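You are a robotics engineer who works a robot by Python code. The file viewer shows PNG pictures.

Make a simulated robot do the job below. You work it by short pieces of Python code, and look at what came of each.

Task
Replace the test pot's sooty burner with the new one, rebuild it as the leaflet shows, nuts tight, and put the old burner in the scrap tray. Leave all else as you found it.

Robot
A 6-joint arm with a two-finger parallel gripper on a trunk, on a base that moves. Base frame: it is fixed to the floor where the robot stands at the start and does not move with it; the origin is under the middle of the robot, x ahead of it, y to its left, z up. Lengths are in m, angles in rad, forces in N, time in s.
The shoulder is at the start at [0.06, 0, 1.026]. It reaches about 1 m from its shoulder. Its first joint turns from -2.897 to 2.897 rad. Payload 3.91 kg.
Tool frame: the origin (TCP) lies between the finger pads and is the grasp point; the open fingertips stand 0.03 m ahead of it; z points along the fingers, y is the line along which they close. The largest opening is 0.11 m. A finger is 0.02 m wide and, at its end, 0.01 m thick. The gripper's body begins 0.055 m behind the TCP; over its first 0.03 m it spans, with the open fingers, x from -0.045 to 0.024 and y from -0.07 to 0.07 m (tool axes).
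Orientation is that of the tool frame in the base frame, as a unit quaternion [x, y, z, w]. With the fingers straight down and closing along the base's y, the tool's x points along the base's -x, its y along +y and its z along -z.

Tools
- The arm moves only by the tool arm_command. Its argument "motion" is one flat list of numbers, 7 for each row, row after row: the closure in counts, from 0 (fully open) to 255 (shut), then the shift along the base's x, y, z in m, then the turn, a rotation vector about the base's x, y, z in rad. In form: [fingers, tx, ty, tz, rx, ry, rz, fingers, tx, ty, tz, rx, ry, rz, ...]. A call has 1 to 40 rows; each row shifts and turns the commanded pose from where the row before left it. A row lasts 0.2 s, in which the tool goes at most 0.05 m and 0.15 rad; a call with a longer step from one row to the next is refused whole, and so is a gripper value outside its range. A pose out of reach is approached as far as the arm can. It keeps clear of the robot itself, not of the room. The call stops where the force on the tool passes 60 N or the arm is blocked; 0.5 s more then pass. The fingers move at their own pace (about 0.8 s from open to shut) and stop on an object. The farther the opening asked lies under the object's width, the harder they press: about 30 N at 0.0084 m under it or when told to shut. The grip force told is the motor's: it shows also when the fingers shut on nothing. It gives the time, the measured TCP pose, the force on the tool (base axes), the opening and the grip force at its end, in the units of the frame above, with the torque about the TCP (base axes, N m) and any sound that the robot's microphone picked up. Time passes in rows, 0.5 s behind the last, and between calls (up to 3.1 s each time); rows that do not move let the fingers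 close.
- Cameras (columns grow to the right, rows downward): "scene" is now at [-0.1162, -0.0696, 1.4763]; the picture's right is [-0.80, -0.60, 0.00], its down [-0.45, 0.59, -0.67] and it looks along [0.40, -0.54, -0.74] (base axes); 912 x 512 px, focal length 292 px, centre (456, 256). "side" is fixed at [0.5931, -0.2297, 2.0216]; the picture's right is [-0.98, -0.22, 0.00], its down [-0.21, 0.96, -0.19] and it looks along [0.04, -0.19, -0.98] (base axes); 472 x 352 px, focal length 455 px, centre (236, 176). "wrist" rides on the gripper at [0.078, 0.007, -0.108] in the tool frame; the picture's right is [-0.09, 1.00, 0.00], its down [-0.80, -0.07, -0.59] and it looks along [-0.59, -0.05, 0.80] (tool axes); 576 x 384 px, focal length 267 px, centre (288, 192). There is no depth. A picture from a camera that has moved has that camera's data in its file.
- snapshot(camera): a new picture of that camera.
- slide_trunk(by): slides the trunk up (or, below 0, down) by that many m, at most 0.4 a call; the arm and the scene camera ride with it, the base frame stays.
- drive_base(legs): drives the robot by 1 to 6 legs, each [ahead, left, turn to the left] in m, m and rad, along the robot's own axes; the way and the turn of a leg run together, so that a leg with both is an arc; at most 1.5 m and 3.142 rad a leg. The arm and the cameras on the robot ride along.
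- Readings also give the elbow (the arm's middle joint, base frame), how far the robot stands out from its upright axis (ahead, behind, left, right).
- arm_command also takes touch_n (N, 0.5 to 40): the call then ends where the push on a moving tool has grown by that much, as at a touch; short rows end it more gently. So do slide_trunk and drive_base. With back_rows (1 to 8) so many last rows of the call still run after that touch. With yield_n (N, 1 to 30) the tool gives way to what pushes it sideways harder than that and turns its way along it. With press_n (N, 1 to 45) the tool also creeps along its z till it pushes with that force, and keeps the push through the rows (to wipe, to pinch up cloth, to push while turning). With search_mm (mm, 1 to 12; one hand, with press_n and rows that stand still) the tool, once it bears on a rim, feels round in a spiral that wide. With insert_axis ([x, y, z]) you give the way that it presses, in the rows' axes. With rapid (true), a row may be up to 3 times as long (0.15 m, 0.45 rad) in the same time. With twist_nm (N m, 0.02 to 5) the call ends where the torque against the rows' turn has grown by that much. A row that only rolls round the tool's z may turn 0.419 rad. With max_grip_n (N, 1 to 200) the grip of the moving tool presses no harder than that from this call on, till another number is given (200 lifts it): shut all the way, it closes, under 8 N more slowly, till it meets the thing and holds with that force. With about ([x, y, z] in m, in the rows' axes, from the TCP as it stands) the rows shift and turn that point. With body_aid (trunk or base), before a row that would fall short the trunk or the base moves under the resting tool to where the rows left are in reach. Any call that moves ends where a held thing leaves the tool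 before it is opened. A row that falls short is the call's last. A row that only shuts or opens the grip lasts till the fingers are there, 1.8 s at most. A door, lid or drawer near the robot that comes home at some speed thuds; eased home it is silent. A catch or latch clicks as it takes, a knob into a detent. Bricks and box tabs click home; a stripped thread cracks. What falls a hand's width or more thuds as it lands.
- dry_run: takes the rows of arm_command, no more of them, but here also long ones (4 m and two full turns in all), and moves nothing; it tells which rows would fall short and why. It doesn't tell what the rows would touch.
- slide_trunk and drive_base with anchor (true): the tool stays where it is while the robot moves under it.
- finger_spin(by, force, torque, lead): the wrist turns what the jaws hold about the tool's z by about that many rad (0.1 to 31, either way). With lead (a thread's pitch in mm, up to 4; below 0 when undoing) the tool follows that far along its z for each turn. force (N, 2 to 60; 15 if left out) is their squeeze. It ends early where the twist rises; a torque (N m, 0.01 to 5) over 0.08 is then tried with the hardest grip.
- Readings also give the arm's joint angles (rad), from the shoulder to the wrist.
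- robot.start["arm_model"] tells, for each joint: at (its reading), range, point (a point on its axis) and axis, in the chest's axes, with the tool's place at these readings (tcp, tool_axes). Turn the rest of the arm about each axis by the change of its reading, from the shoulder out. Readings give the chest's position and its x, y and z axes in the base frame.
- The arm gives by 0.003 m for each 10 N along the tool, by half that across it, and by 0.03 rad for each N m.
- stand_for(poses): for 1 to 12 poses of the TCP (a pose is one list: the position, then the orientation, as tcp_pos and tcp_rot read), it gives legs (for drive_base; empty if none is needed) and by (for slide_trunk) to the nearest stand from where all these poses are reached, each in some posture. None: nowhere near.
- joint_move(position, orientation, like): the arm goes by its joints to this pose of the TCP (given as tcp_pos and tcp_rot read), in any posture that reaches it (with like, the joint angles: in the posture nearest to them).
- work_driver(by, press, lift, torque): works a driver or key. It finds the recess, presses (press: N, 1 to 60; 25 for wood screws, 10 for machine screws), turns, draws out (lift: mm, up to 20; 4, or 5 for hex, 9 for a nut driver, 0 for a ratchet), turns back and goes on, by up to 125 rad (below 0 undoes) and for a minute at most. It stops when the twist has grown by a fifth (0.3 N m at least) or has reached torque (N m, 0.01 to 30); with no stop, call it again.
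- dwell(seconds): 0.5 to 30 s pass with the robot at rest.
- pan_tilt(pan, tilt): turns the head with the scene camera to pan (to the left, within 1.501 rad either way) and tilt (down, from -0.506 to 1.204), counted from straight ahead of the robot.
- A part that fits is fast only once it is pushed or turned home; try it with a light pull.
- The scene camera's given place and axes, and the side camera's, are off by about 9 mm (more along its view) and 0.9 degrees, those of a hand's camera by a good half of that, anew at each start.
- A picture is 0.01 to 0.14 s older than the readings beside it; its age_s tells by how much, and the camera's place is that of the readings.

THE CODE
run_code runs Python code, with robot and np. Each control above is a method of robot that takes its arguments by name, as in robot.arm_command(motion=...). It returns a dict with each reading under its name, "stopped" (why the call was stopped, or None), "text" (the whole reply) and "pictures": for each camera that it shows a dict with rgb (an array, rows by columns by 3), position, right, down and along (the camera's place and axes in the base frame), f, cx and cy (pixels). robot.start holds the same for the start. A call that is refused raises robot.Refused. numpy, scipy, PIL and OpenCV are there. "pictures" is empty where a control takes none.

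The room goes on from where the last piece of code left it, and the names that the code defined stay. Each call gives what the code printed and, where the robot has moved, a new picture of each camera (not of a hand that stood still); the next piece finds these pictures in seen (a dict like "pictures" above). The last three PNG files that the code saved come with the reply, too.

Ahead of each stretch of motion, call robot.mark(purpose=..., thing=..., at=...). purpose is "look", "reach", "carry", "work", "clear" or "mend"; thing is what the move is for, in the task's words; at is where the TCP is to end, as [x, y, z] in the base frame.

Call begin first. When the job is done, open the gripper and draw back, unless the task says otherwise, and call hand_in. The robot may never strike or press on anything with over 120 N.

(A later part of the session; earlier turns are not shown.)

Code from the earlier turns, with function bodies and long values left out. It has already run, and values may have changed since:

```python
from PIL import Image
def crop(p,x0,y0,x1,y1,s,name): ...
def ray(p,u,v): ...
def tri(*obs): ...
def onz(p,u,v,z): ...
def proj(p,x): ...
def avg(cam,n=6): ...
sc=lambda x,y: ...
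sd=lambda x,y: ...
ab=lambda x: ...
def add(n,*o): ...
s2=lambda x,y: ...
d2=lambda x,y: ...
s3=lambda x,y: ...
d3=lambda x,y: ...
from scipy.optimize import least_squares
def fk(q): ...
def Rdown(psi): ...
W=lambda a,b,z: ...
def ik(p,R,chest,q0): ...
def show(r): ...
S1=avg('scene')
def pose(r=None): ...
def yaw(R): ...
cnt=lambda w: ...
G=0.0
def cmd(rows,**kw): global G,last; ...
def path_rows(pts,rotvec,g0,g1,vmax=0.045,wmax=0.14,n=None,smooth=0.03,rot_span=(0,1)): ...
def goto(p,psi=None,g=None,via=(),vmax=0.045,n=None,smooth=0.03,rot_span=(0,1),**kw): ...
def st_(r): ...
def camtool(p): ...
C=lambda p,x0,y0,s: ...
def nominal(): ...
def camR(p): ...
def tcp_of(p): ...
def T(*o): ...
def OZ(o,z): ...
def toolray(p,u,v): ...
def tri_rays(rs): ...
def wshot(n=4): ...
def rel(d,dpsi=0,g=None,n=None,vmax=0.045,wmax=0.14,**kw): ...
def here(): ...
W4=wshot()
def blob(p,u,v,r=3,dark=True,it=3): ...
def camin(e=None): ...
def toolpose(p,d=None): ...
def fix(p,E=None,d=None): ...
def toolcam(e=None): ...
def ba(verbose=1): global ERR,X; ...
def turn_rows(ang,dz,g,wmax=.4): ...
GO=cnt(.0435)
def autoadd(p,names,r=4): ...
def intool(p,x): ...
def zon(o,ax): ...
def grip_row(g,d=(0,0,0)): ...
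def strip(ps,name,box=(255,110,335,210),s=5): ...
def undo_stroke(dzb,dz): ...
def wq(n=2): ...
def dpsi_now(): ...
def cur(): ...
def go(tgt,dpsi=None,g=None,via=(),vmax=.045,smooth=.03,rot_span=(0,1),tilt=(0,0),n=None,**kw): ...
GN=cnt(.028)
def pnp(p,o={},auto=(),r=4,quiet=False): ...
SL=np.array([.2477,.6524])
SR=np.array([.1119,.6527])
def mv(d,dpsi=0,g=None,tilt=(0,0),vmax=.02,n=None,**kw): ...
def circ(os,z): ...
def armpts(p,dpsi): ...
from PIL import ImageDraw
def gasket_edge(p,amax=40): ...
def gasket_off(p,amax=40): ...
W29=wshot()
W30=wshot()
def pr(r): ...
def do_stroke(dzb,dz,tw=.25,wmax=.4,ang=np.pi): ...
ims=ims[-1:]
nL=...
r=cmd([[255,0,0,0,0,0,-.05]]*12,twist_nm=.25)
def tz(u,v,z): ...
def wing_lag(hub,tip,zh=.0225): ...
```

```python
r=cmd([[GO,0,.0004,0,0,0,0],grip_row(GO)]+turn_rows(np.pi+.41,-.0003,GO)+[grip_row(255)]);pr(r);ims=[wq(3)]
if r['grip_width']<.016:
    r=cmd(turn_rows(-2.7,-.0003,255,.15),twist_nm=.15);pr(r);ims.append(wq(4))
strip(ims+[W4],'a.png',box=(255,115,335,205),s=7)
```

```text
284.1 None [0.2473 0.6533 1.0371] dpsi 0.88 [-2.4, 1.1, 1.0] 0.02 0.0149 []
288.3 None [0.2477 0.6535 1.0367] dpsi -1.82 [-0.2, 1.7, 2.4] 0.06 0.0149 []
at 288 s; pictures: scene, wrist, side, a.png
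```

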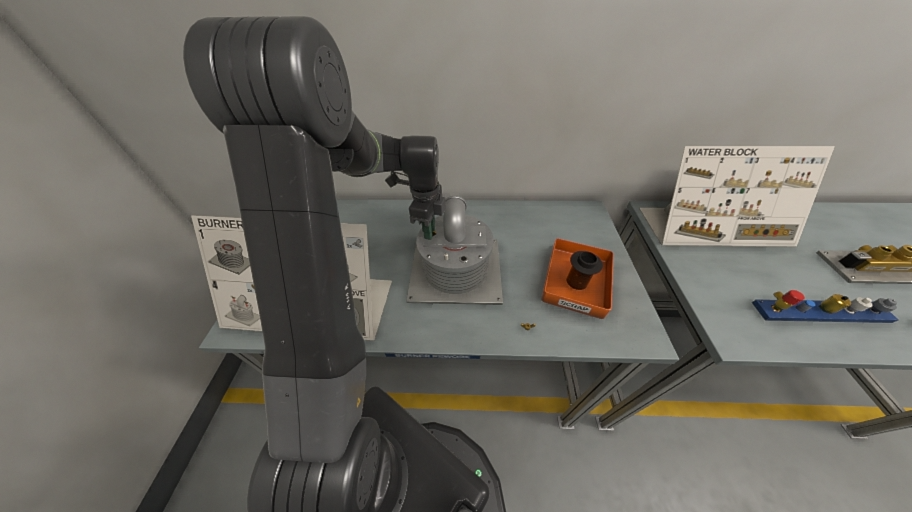

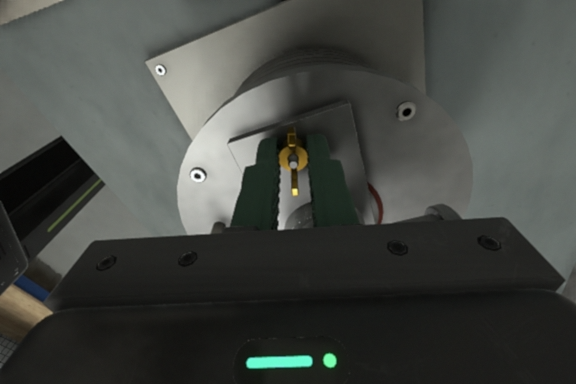

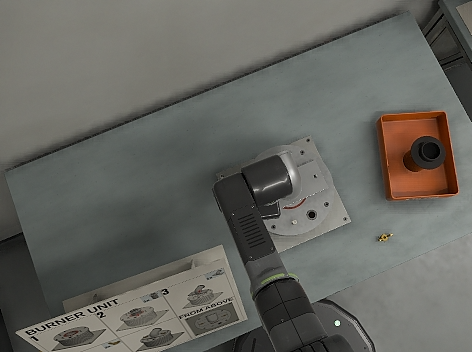

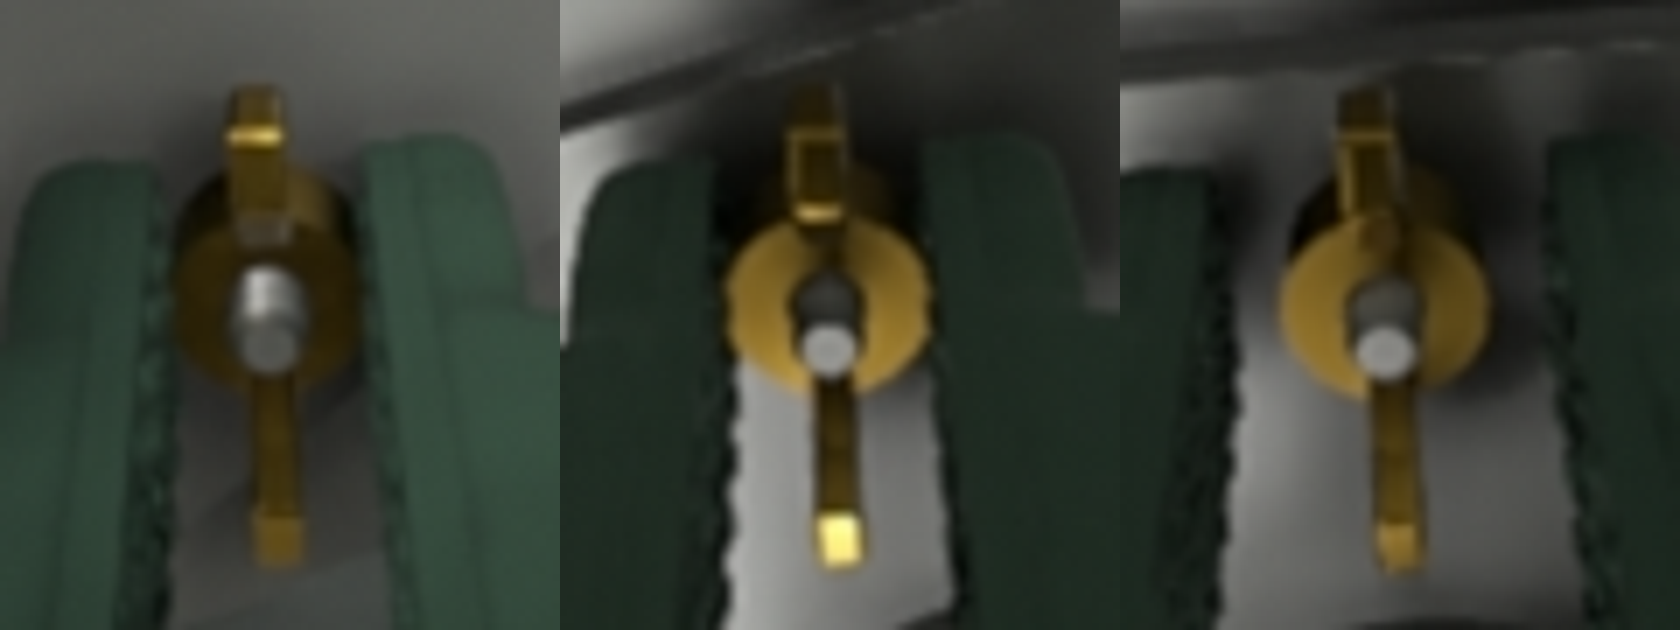

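```python
r=cmd([[255,0,0,0,0,0,-.1]]*10,twist_nm=.15);pr(r);ims.append(wq(4))
strip(ims[-2:]+[W4],'a.png',box=(255,115,335,205),s=7)
```

```text
290.7 None [0.2475 0.6536 1.0366] dpsi -2.82 [-1.2, 3.4, 0.6] 0.08 0.0149 []
at 291 s; pictures: scene, wrist, side, a.png
```

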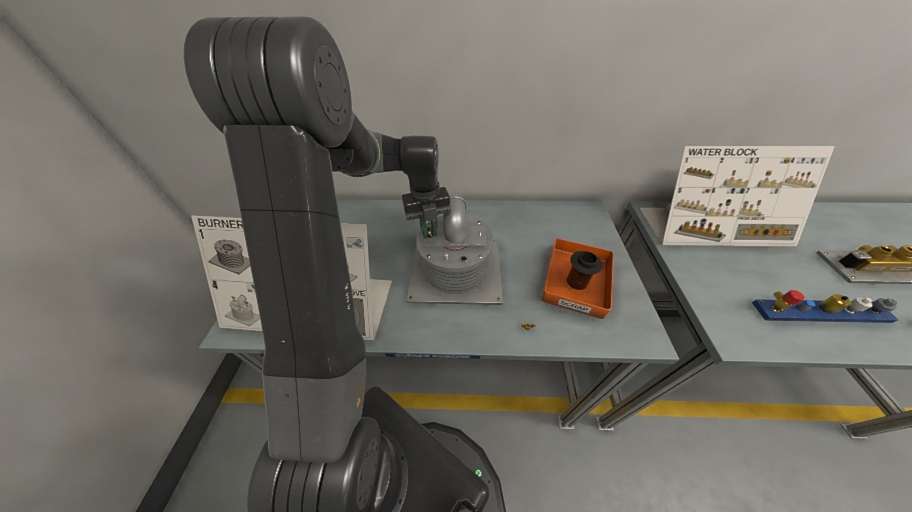

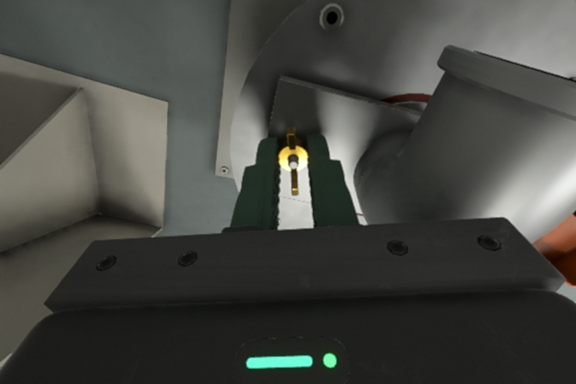

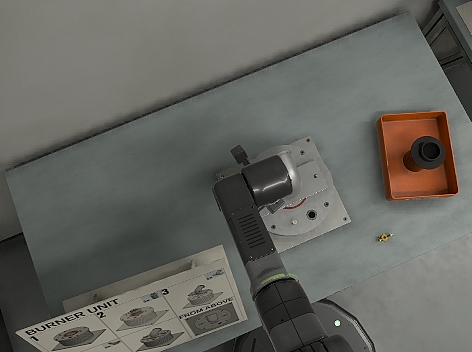

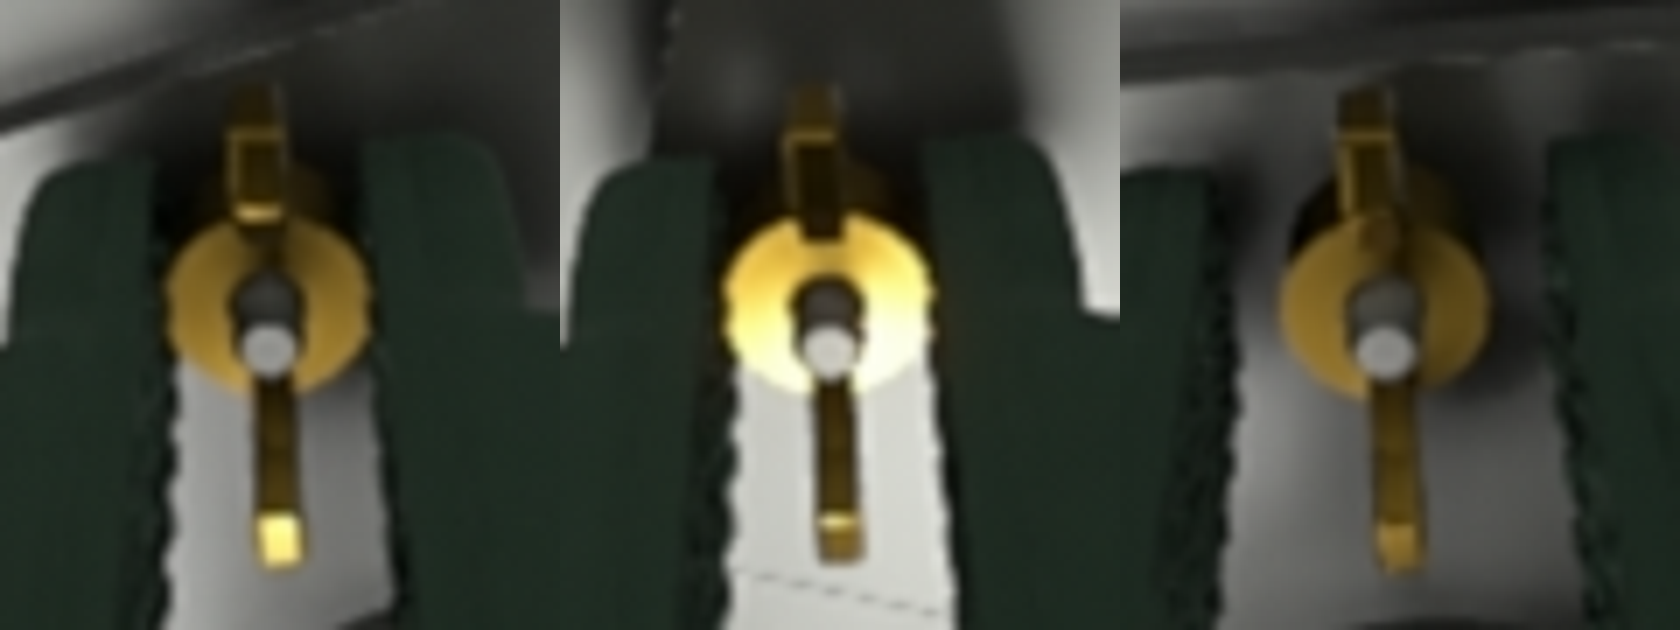

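```python
r=cmd([grip_row(GO)]+turn_rows(np.pi,0,GO)+[grip_row(255)]);pr(r);W37=wshot(6)
crop(W37,0,40,380,235,4,'a.png')
```

```text
294.4 None [0.2489 0.6524 1.0372] dpsi 0.33 [0.5, 0.9, -0.2] 0.05 0.0149 []
tcp by cam [0.2482 0.6531 1.036 ] dpsi 0.3285 [-0.0015  0.0038]
at 294 s; pictures: scene, wrist, side, a.png
```

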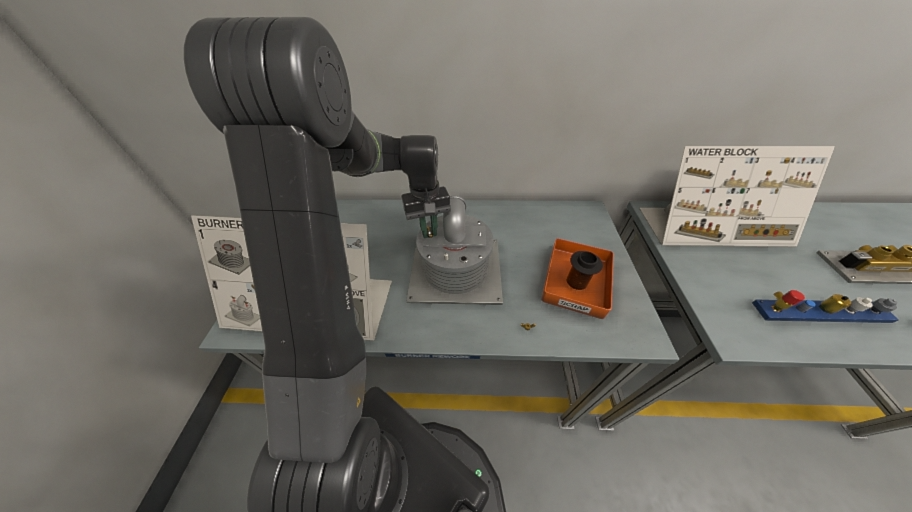

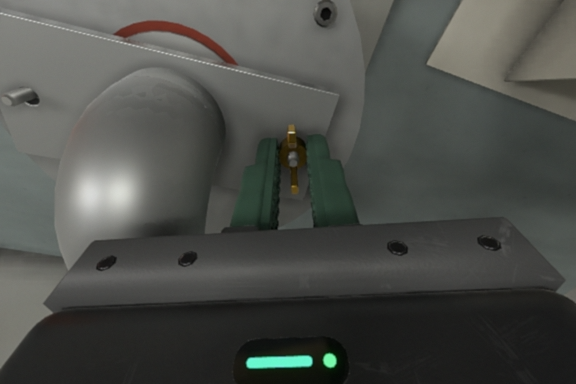

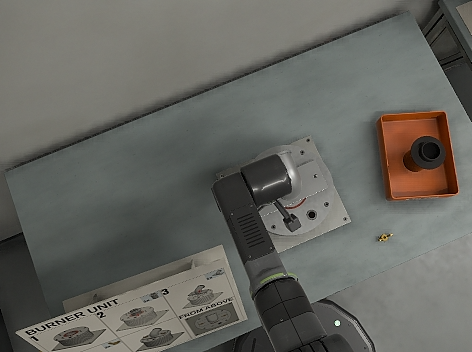

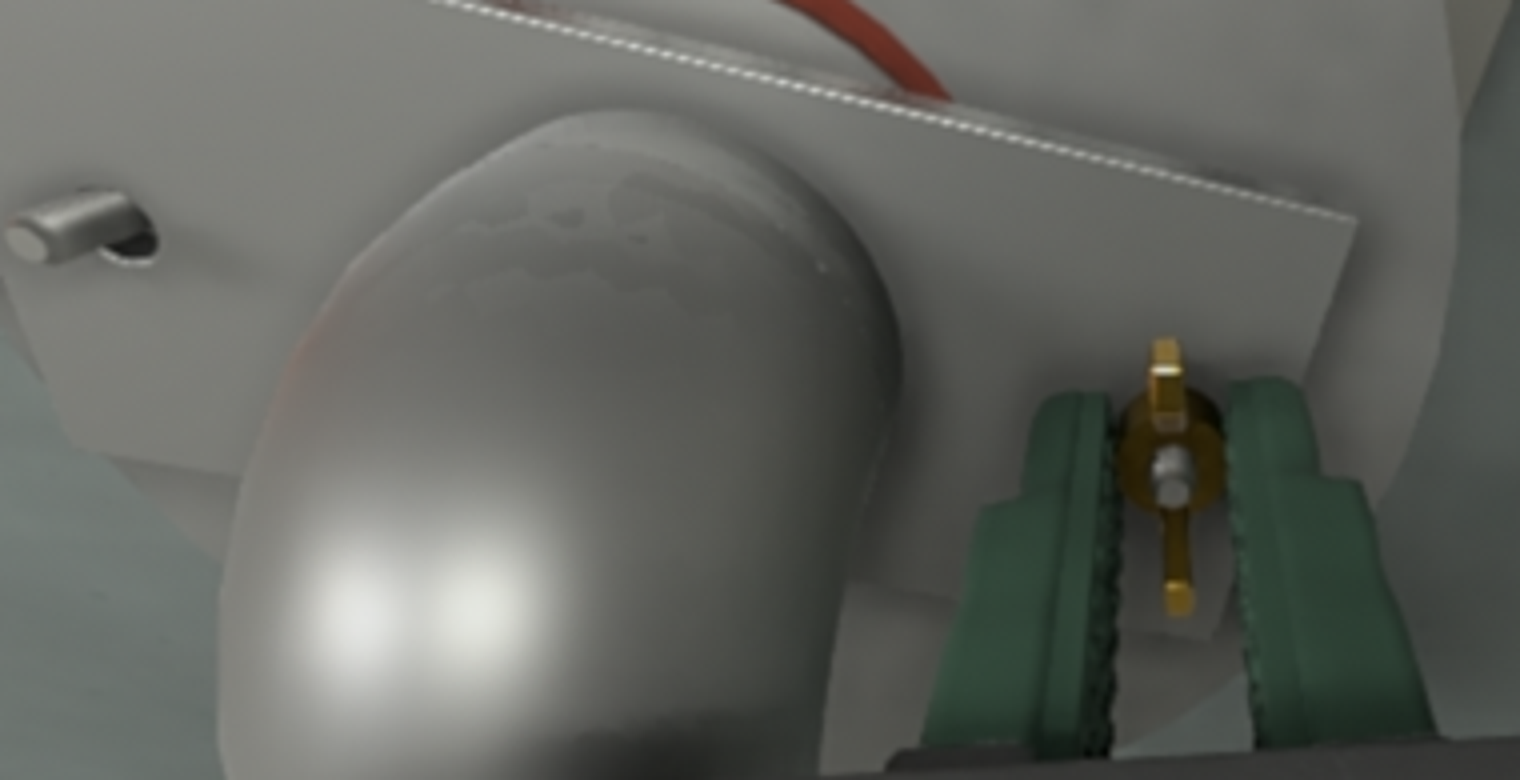

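```python
w37=C(W37,0,40,4)
pnp(W37,dict(nutL=w37(1173,492),nutR=w37(27,243)),auto=['tFL'],r=6)
for z in (1.0035,1.0045,1.0055): print(z,OZ(w37(115,227),z),OZ(w37(1357,219),z),OZ(w37(1214,638),z),OZ(w37(76,450),z))
```

```text
pnp [0.248  0.6536 1.0359] dpsi 0.3274 [-0.0009  0.0061] d [ 0.0003 -0.0004 -0.0006  0.0013 -0.0015 -0.0005] res px [-0.1  0.4  0.1 -0.2 -0.1 -0.2]
1.0035 [0.1087 0.6564 1.0035] [0.2629 0.6167 1.0035] [0.2641 0.6867 1.0035] [0.0929 0.6935 1.0035]
1.0045 [0.1096 0.6559 1.0045] [0.2627 0.6165 1.0045] [0.2639 0.686  1.0045] [0.0939 0.6927 1.0045]
1.0055 [0.1104 0.6554 1.0055] [0.2624 0.6162 1.0055] [0.2636 0.6852 1.0055] [0.0949 0.692  1.0055]
at 294 s; pictures: none, as the robot has not moved
```

```python
W37b=wshot(12);W37b['d']=W37['d']
def cropc(p,x0,y0,x1,y1,s,name,marks=()):
    a=p['rgb'][y0:y1,x0:x1].astype(float);lo,hi=np.percentile(a,1),np.percentile(a,99.5);a=np.clip((a-lo)/(hi-lo)*255,0,255)
    im=Image.fromarray(a.astype('uint8')).resize(((x1-x0)*s,(y1-y0)*s),Image.BICUBIC);d=ImageDraw.Draw(im)
    for pts,col in marks:
        for u,v in (proj(fix(p),np.array(pts))-[x0,y0])*s: d.ellipse([u-1.5,v-1.5,u+1.5,v+1.5],fill=col)
    im.save(name)
ring=lambda a,b,z,r_:[W(a+r_*np.cos(t),b+r_*np.sin(t),z) for t in np.linspace(0,6.28,30)]
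sr=ab(X['nutR'])
cropc(W37b,0,70,70,175,11,'a.png',[(ring(sr[0],sr[1],1.0045,.003),'red'),(ring(sr[0],sr[1],1.0195,.0022),'yellow')])
w29=C(W29,90,0,2.5);pnp(W29,dict(nutL=w29(838,326),nutR=w29(184,381),tFR=w29(110,1)))
cropc(W29,150,115,205,170,14,'b.png',[(ring(sr[0],sr[1],1.0045,.003),'red'),(ring(sr[0],sr[1],1.0195,.0022),'yellow')])
S7=avg('scene',10);S7['cam']='scene'
a=[np.asarray(Image.fromarray(np.clip((p['rgb']-40)*1.8,0,255).astype('uint8')).crop((440,215,500,260)).resize((840,630),Image.BICUBIC)) for p in (S1,S7)];Image.fromarray(np.hstack(a)).save('c.png')
```

```text
tcp by cam [0.2482 0.6531 1.036 ] dpsi 0.3286 [-0.0015  0.0038]
pnp [0.1798 0.664  1.0399] dpsi -0.0065 [0.0028 0.0052] d [-0.0005  0.0003 -0.0008  0.0041  0.0009 -0.0077] res px [-0.4  0.9  1.1 -0.4 -0.6 -0.5]
at 294 s; pictures: a.png, b.png, c.png
```

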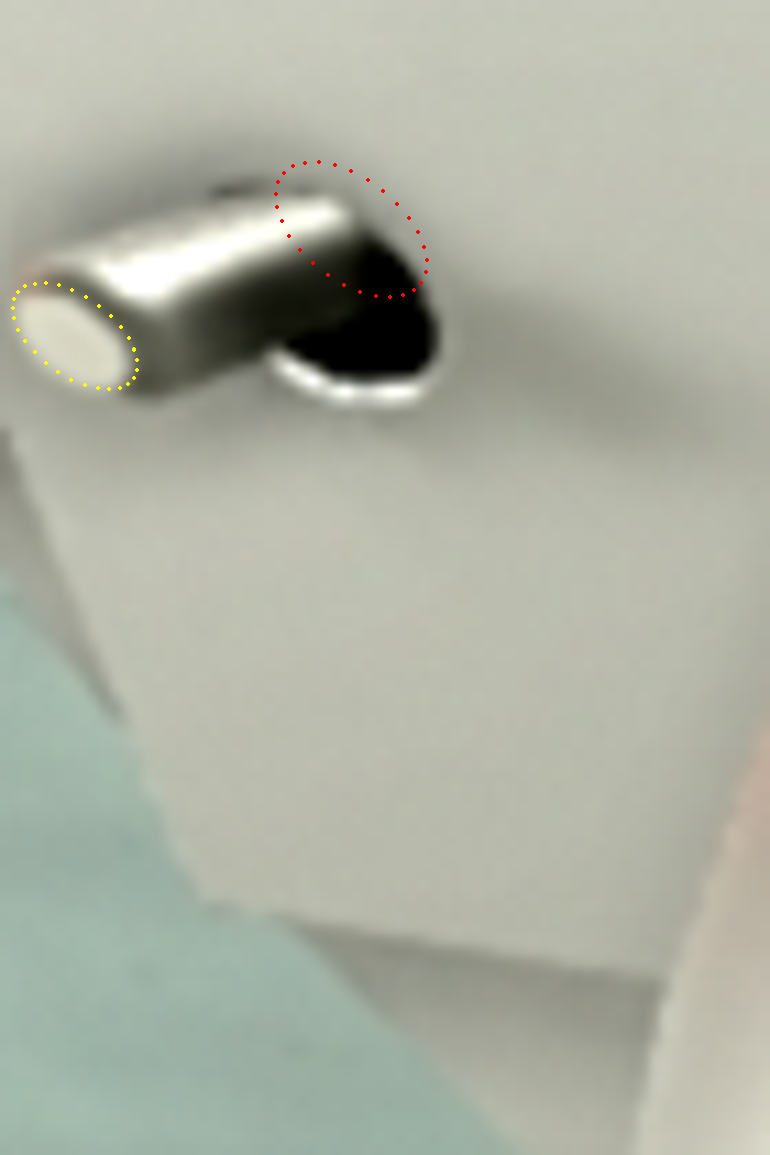

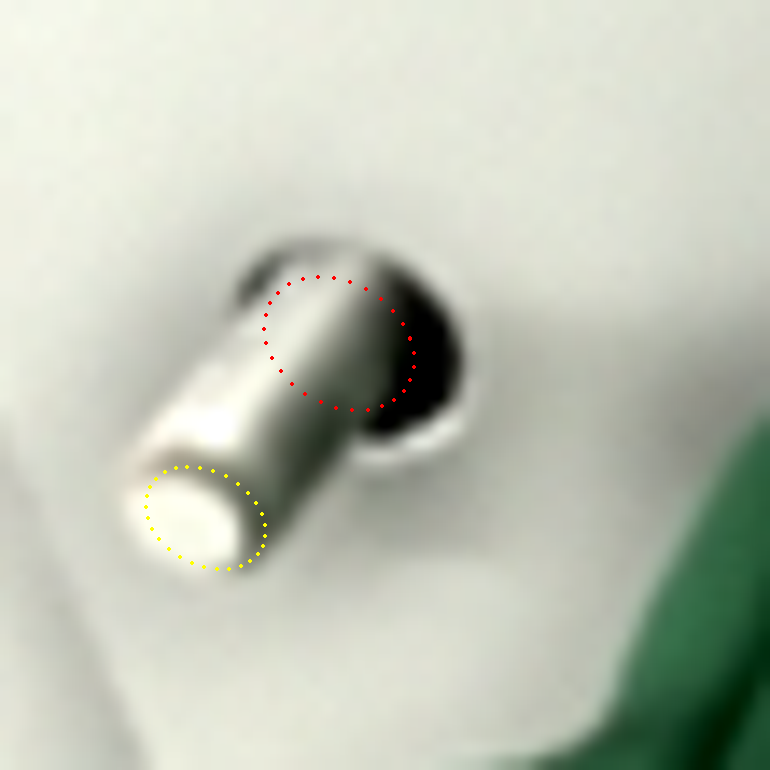

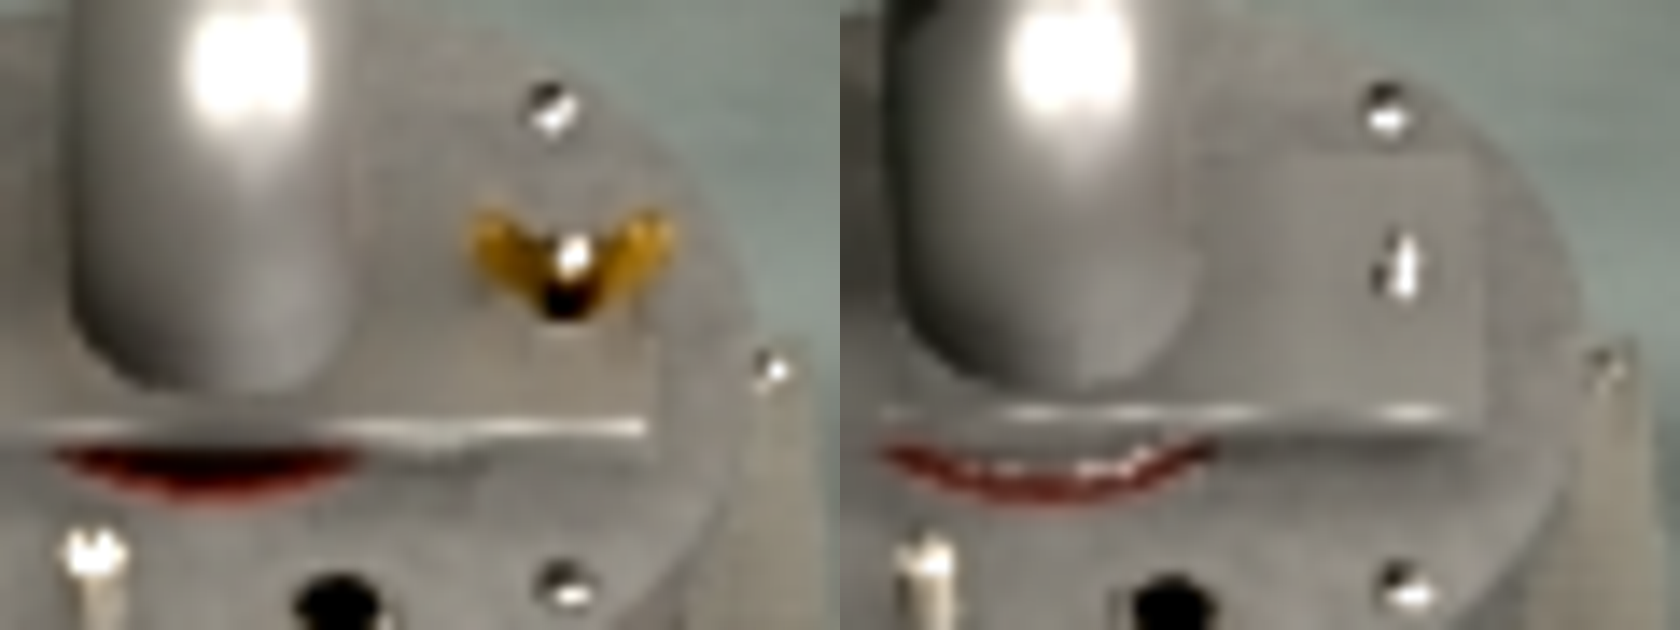

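```python
robot.mark(purpose='mend',thing='left wing nut',at=list(map(float,W(*SL,1.037))))
r=cmd(turn_rows(2.55,.0004,255));pr(r);ims=[wq(3)]
r=cmd([grip_row(GO)]+turn_rows(-2.55,0,GO));pr(r)
W38=wshot(12)
def stud_tip(p,n='nutR',r=4.5):
    return blob(p,*proj(fix(p),X[n]),r=r,dark=False)
pnp(W38,auto=['tFL'],r=7)
cropc(W38,0,70,70,175,11,'a.png',[(ring(sr[0],sr[1],1.0045,.003),'red'),(ring(sr[0],sr[1],1.0195,.0022),'yellow')])
strip(ims+[W38],'b.png',box=(245,115,345,205),s=6)
```

```text
296.4 None [0.2486 0.6524 1.0369] dpsi 2.87 [-1.9, 2.3, 0.4] -0.06 0.0149 []
299.0 None [0.2487 0.6529 1.0383] dpsi 0.33 [0.9, -0.1, 0.5] 0.02 0.0439 []
tcp by cam [0.2478 0.652  1.0376] dpsi 0.3277 [-0.0054  0.0023]
pnp [0.2477 0.6533 1.0381] dpsi 0.3271 [-0.0062  0.0031] d [ 0.0009 -0.001   0.     -0.0002 -0.0001 -0.    ] res px [-0.  0.]
at 299 s; pictures: scene, wrist, side, a.png, b.png
```

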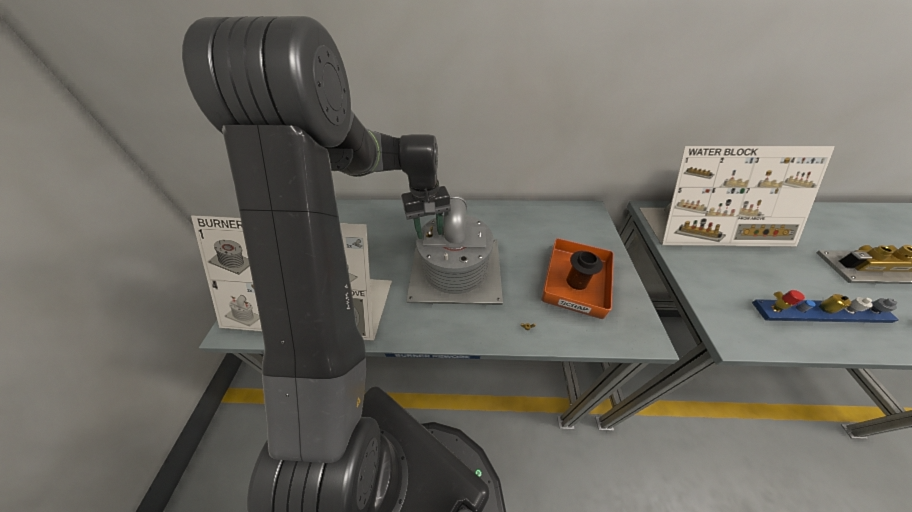

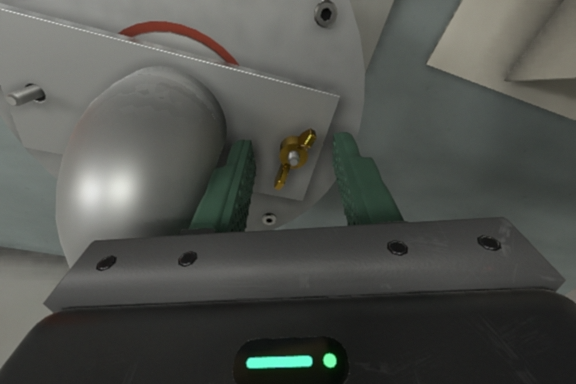

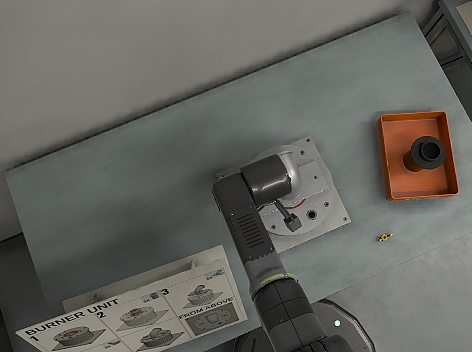

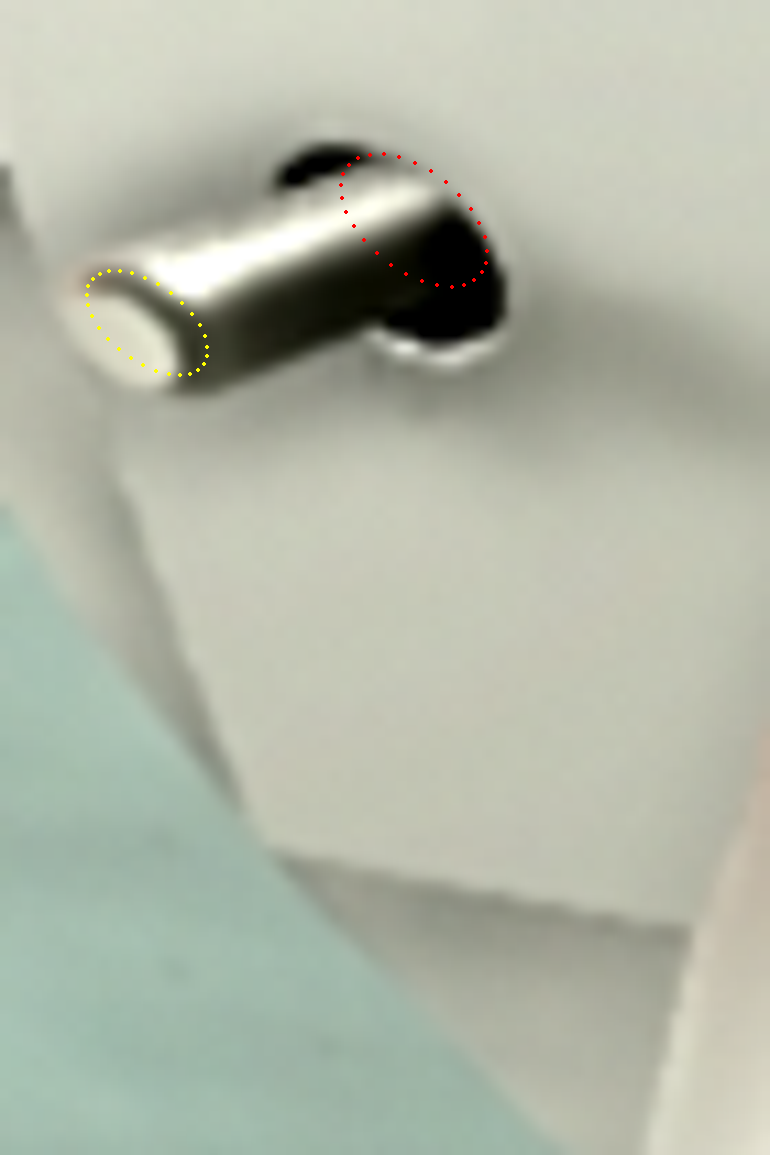

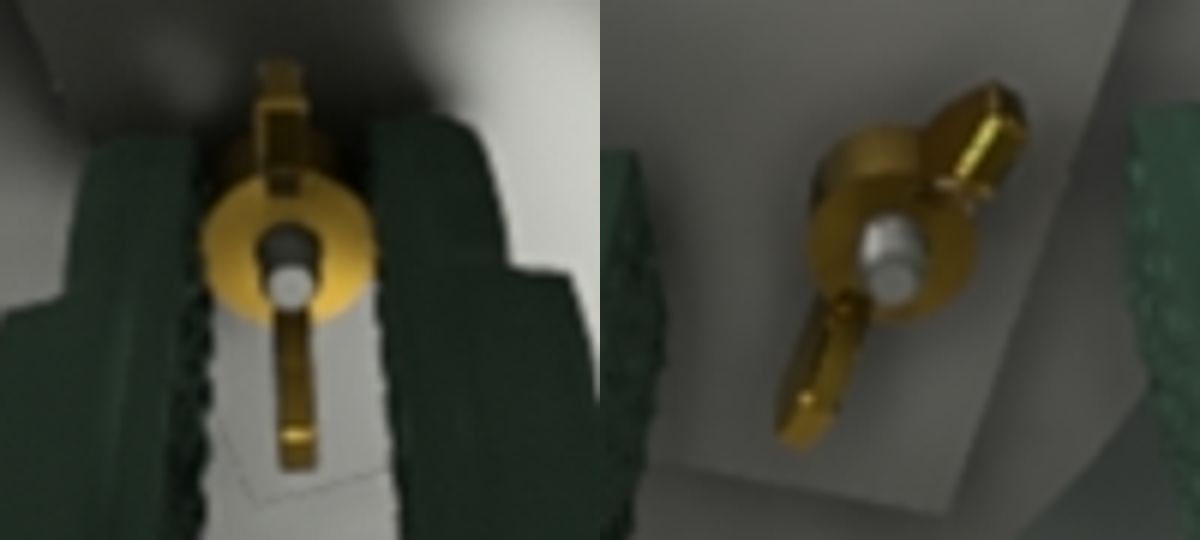

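```python
def platefit(p,o,z0=1.0045):
    M=dict(FL=(.0837,-.0355),BL=(.0837,.0355),FR=(-.0837,-.0355),BR=(-.0837,.0355),hR=(-.068,0),hL=(.068,0))
    def pt(x,m):
        c,s=np.cos(x[2]),np.sin(x[2]);return W(.1799+x[0]+c*m[0]+s*m[1],.6524+x[1]-s*m[0]+c*m[1],z0+x[3]*(.042-m[0]))
    s=least_squares(lambda x:np.concatenate([proj(fix(p),pt(x,M[k]))-v for k,v in o.items()]),np.zeros(4),x_scale=.001)
    print('shift',s.x[:2],'yaw %.3f'%s.x[2],'right hole rise mm %.2f'%(s.x[3]*110),s.fun.round(1))
pnp(W38,dict(nutL=(W38,245+(894-600)/6,115+282/6),nutR=(W38,124/11,70+340/11),tBL=blob(W38,269,220,4)),auto=['tFL'],r=7)
cropc(W38,270,80,360,230,8,'a.png')
platefit(W38,dict(hR=(392/11,70+256/11),BR=(265/11,70+848/11),BL=(245+350/6,115+514/6),FL=(339,96)))
platefit(W37,dict(hR=(322/11,70+292/11),BR=(203/11,70+902/11),BL=(1214/4,40+638/4),FL=(1357/4,40+219/4)))
platefit(W29,dict(hR=(90+212/2.5,352/2.5),hL=(90+813/2.5,302/2.5),FL=(90+935/2.5,115/2.5),FR=(90+77/2.5,194/2.5)))
cropc(W38,0,70,70,120,14,'b.png',[(ring(sr[0],sr[1],1.0045,.003),'red'),(ring(sr[0],sr[1],1.0195,.0022),'yellow')])
```

```text
pnp [0.2476 0.6533 1.0374] dpsi 0.3253 [-0.0025  0.0047] d [ 0.0008 -0.0011 -0.0006  0.0015 -0.0038 -0.0018] res px [-0.2  0.4  0.3 -0.3 -0.   0.3 -0.1 -0.2]
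shift [-0.0003  0.0007] yaw 0.005 right hole rise mm 0.18 [-0.4 -0.1  0.4  0.3 -0.8  0.1  0.6 -0.1]
shift [0.     0.0009] yaw 0.016 right hole rise mm 2.66 [-0.4 -0.1  0.3  0.1 -0.2  0.8  0.4 -0.4]
shift [0.0009 0.0004] yaw -0.005 right hole rise mm 0.90 [ 0.3 -0.4 -0.  -0.   0.1  0.1 -0.3  0.3]
at 299 s; pictures: a.png, b.png
```

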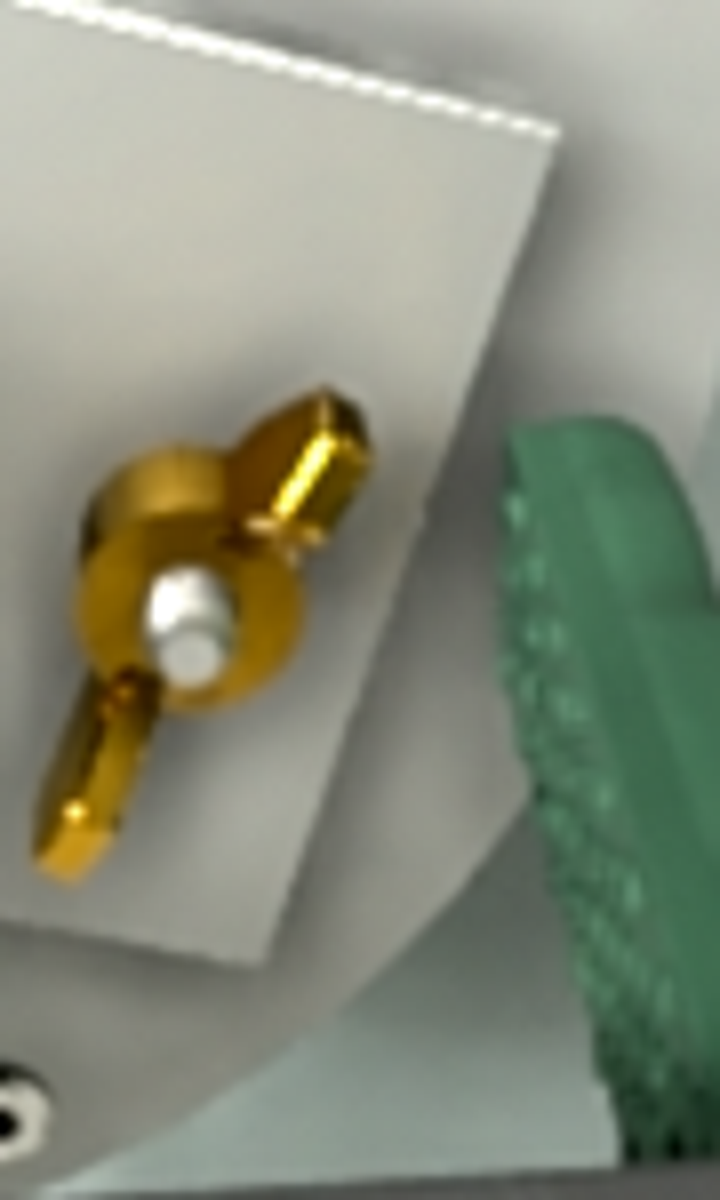

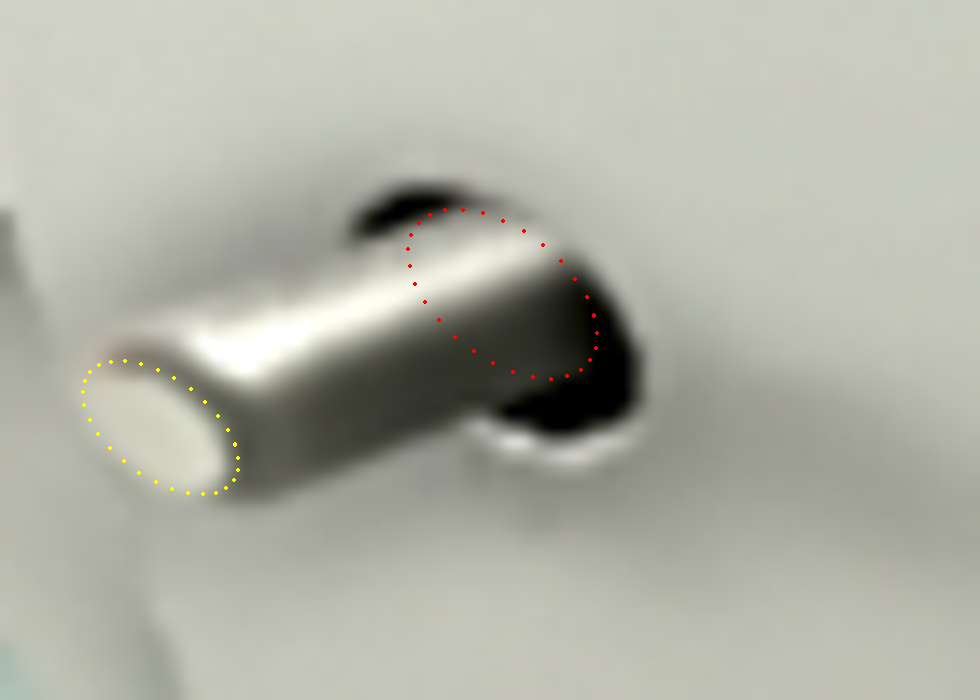

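```python
b_=blob(W30,285,24,r=8);n2=OZ(b_,.8695);print(b_[1:],n2)
robot.mark(purpose='reach',thing='right wing nut',at=list(map(float,W(n2[0],n2[1],.892))))
p0=cur()
rows=path_rows([p0,W(.249,.652,1.085),W(.235,.55,1.10),W(.03,.465,1.04),W(n2[0],n2[1],.97),W(n2[0],n2[1],.922)],np.array([-.001,-.001,np.pi/2-dpsi_now()]),G,G,rot_span=(.2,.9),wmax=.148,smooth=.02)
for i,row in enumerate(rows):
    if i>=len(rows)//2: row[0]=GN
r=cmd(rows);st_(r)
W40=wshot();crop(W40,250,85,340,185,10,'a.png')
```

```text
(np.float64(286.14358693142464), np.float64(23.99835488339875)) [-0.016   0.4597  0.8695]
t 302.9 stop None ab [-0.0148  0.4587  0.9218] dpsi 1.563 zax [-0.0044  0.0007] F [-0.1, 0.4, 0.4] T [-0.01, -0.01, 0.0] w 0.028 0.1 j7 -2.211 trunk 0.014
tcp by cam [-0.0134  0.4587  0.9207] dpsi 1.5640 [0.0005 0.0003]
at 303 s; pictures: scene, wrist, side, a.png
```

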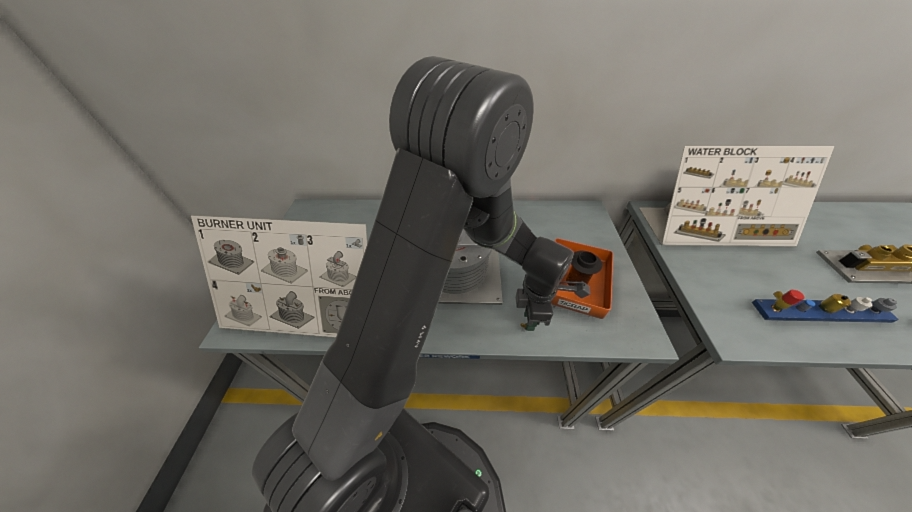

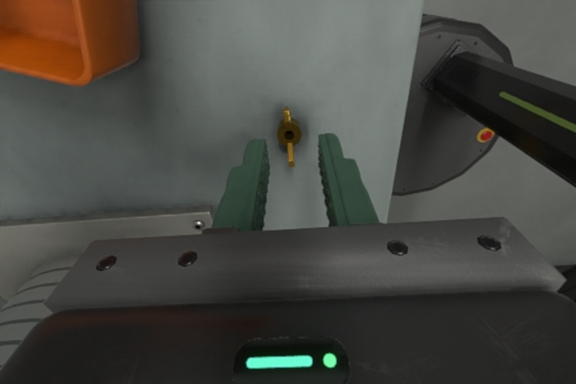

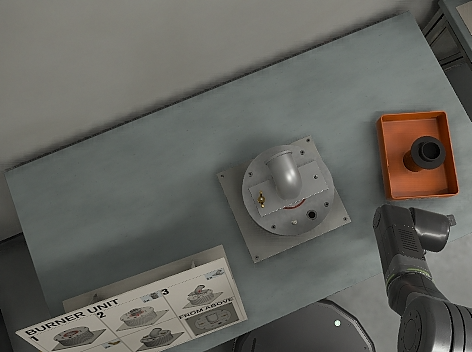

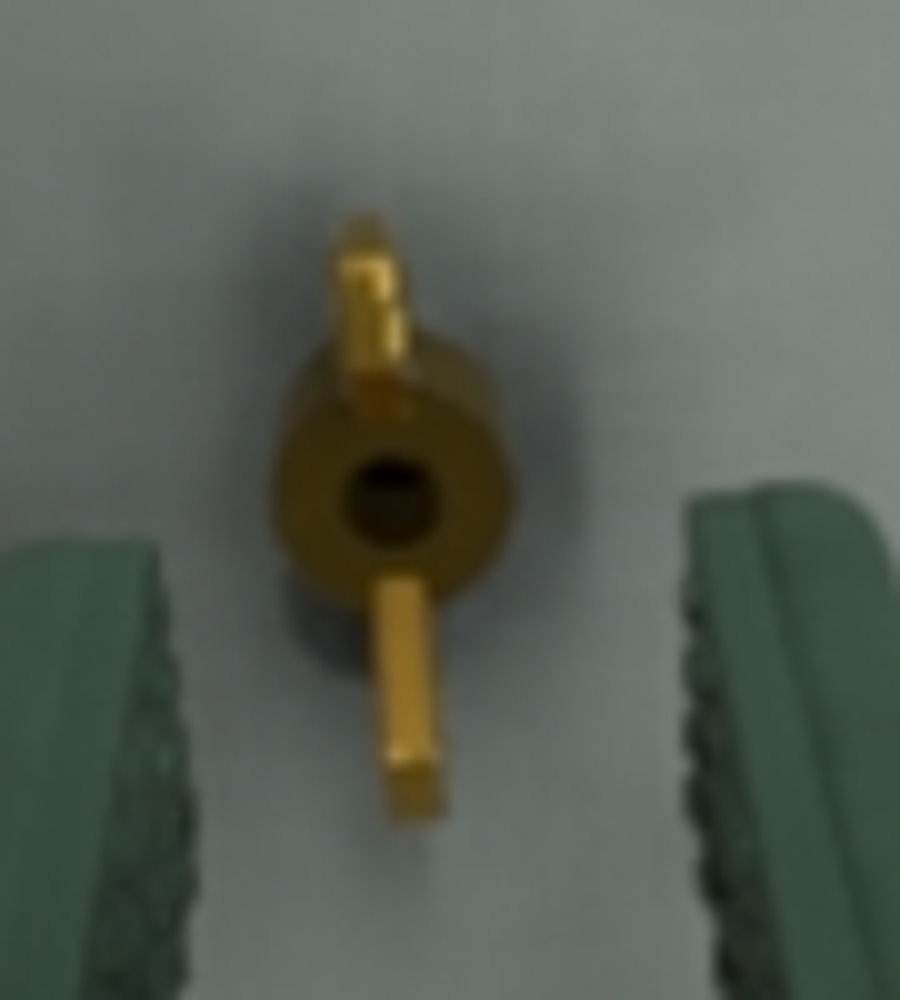

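```python
n_=OZ((W40,250+39.3,85+50.2),.8695);h=ab(toolpose(W40)[0]);print(n_,h)
mv(np.r_[(n_[:2]-h[:2])*.9+[.0003,0],.8922-h[2]],vmax=.01)
W41=wshot();crop(W41,260,115,330,205,10,'a.png');print(blob(W41,293,160,7)[1:])
```

```text
[-0.0145  0.4609  0.8695] [-0.0135  0.4589  0.9211]
t 304.0 stop None ab [-0.0158  0.462   0.8924] dpsi 1.563 zax [-0.0044  0.0007] F [-1.2, -0.6, -0.1] T [-0.02, 0.01, 0.01] w 0.028 0.0 j7 -2.211 trunk 0.014
tcp by cam [-0.0168  0.4608  0.8919] dpsi 1.5632 [-0.0011  0.0003]
(np.float64(295.34144578313254), np.float64(160.72998661311914))
at 304 s; pictures: scene, wrist, side, a.png
```

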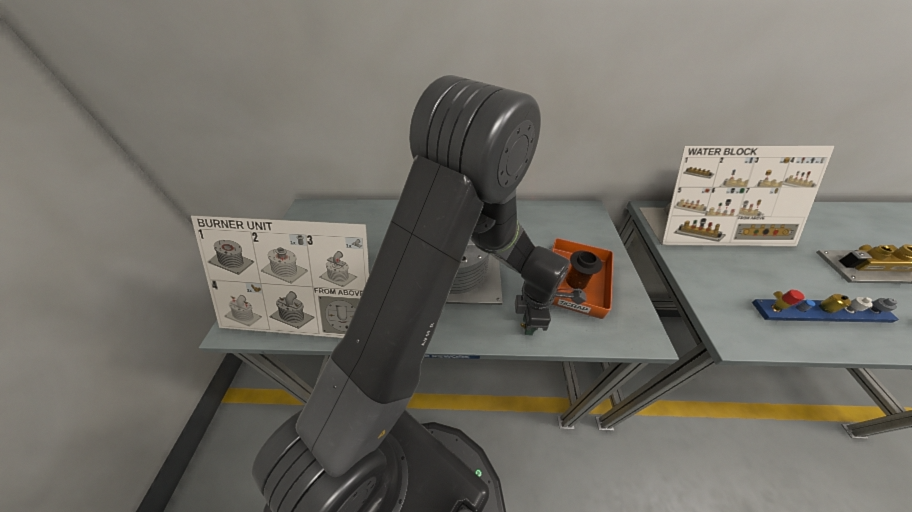

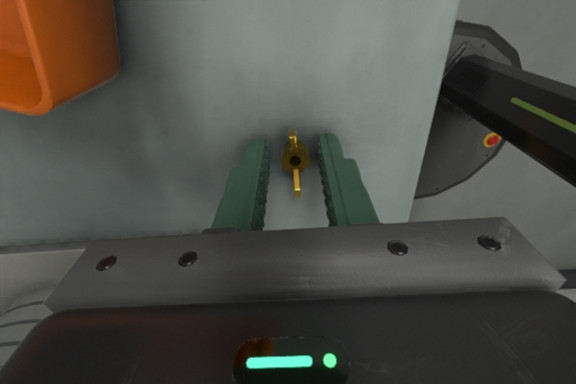

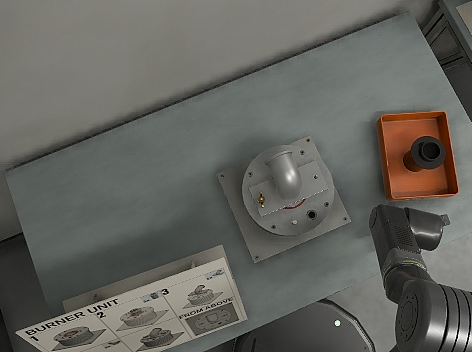

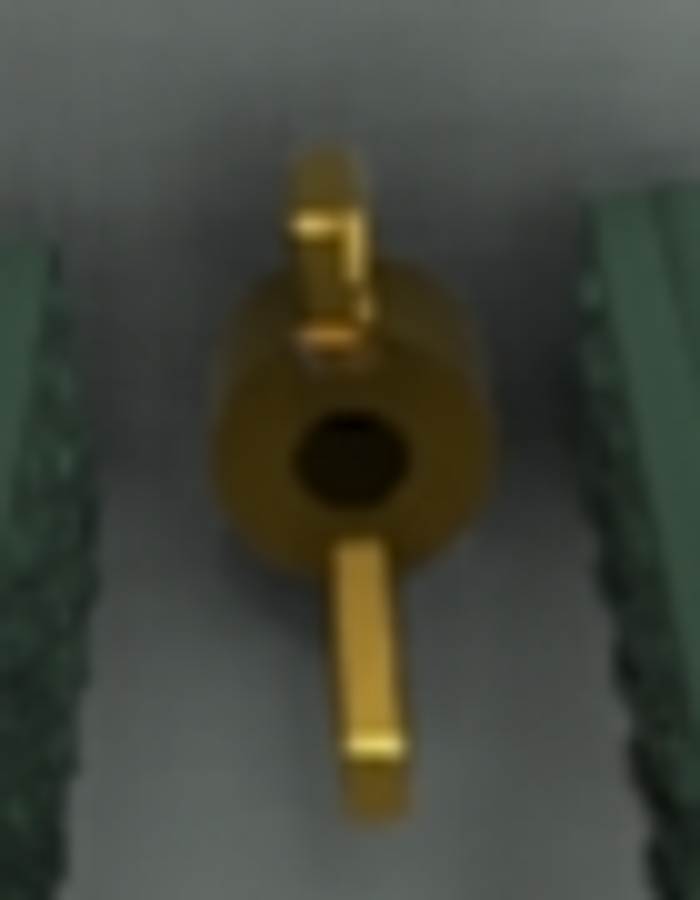

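```python
robot.mark(purpose='carry',thing='right wing nut',at=list(map(float,W(*SR,1.041))))
r=cmd([grip_row(255,(.0009,-.0007,0)),grip_row(255)]);st_(r);W42=wshot();print(blob(W42,293,160,7)[1:])
if .013<r['grip_width']<.017:
    go((SR[0]+.001,SR[1]+.0012,1.056),np.pi/2,via=[(-.015,.461,.98),(.03,.50,1.06),(.10,.62,1.085),(*SR,1.085)],smooth=.02,vmax=.04)
    W43=wshot(6);strip([W42,W43],'a.png',box=(260,105,330,205),s=8)
    h=pnp(W43,auto=['tFR','tBR','sFR','sBR'],r=3.5)
```

```text
t 304.9 stop None ab [-0.0157  0.4613  0.8922] dpsi 1.572 zax [0. 0.] F [-0.4, 0.4, 0.2] T [0.01, 0.01, -0.01] w 0.0149 29.8 j7 -2.22 trunk 0.014
tcp by cam [-0.0159  0.4609  0.8923] dpsi 1.5728 [-0.001   0.0008]
(np.float64(293.73251450017057), np.float64(161.2717502558854))
t 308.2 stop None ab [0.1121 0.652  1.0539] dpsi 1.572 zax [0. 0.] F [0.0, -0.2, -0.6] T [-0.02, -0.01, -0.01] w 0.0149 29.9 j7 -1.84 trunk 0.014
tcp by cam [0.1112 0.6517 1.0551] dpsi 1.5740 [-0.0029  0.0025]
pnp [0.111  0.6529 1.0543] dpsi 1.5711 [-0.0024 -0.002 ] d [ 0.0006 -0.0009 -0.0013 -0.004  -0.0016 -0.0024] res px [-0.1 -0.3  0.4  0.3 -0.1  0.4 -0.4 -0.5]
at 308 s; pictures: scene, wrist, side, a.png
```

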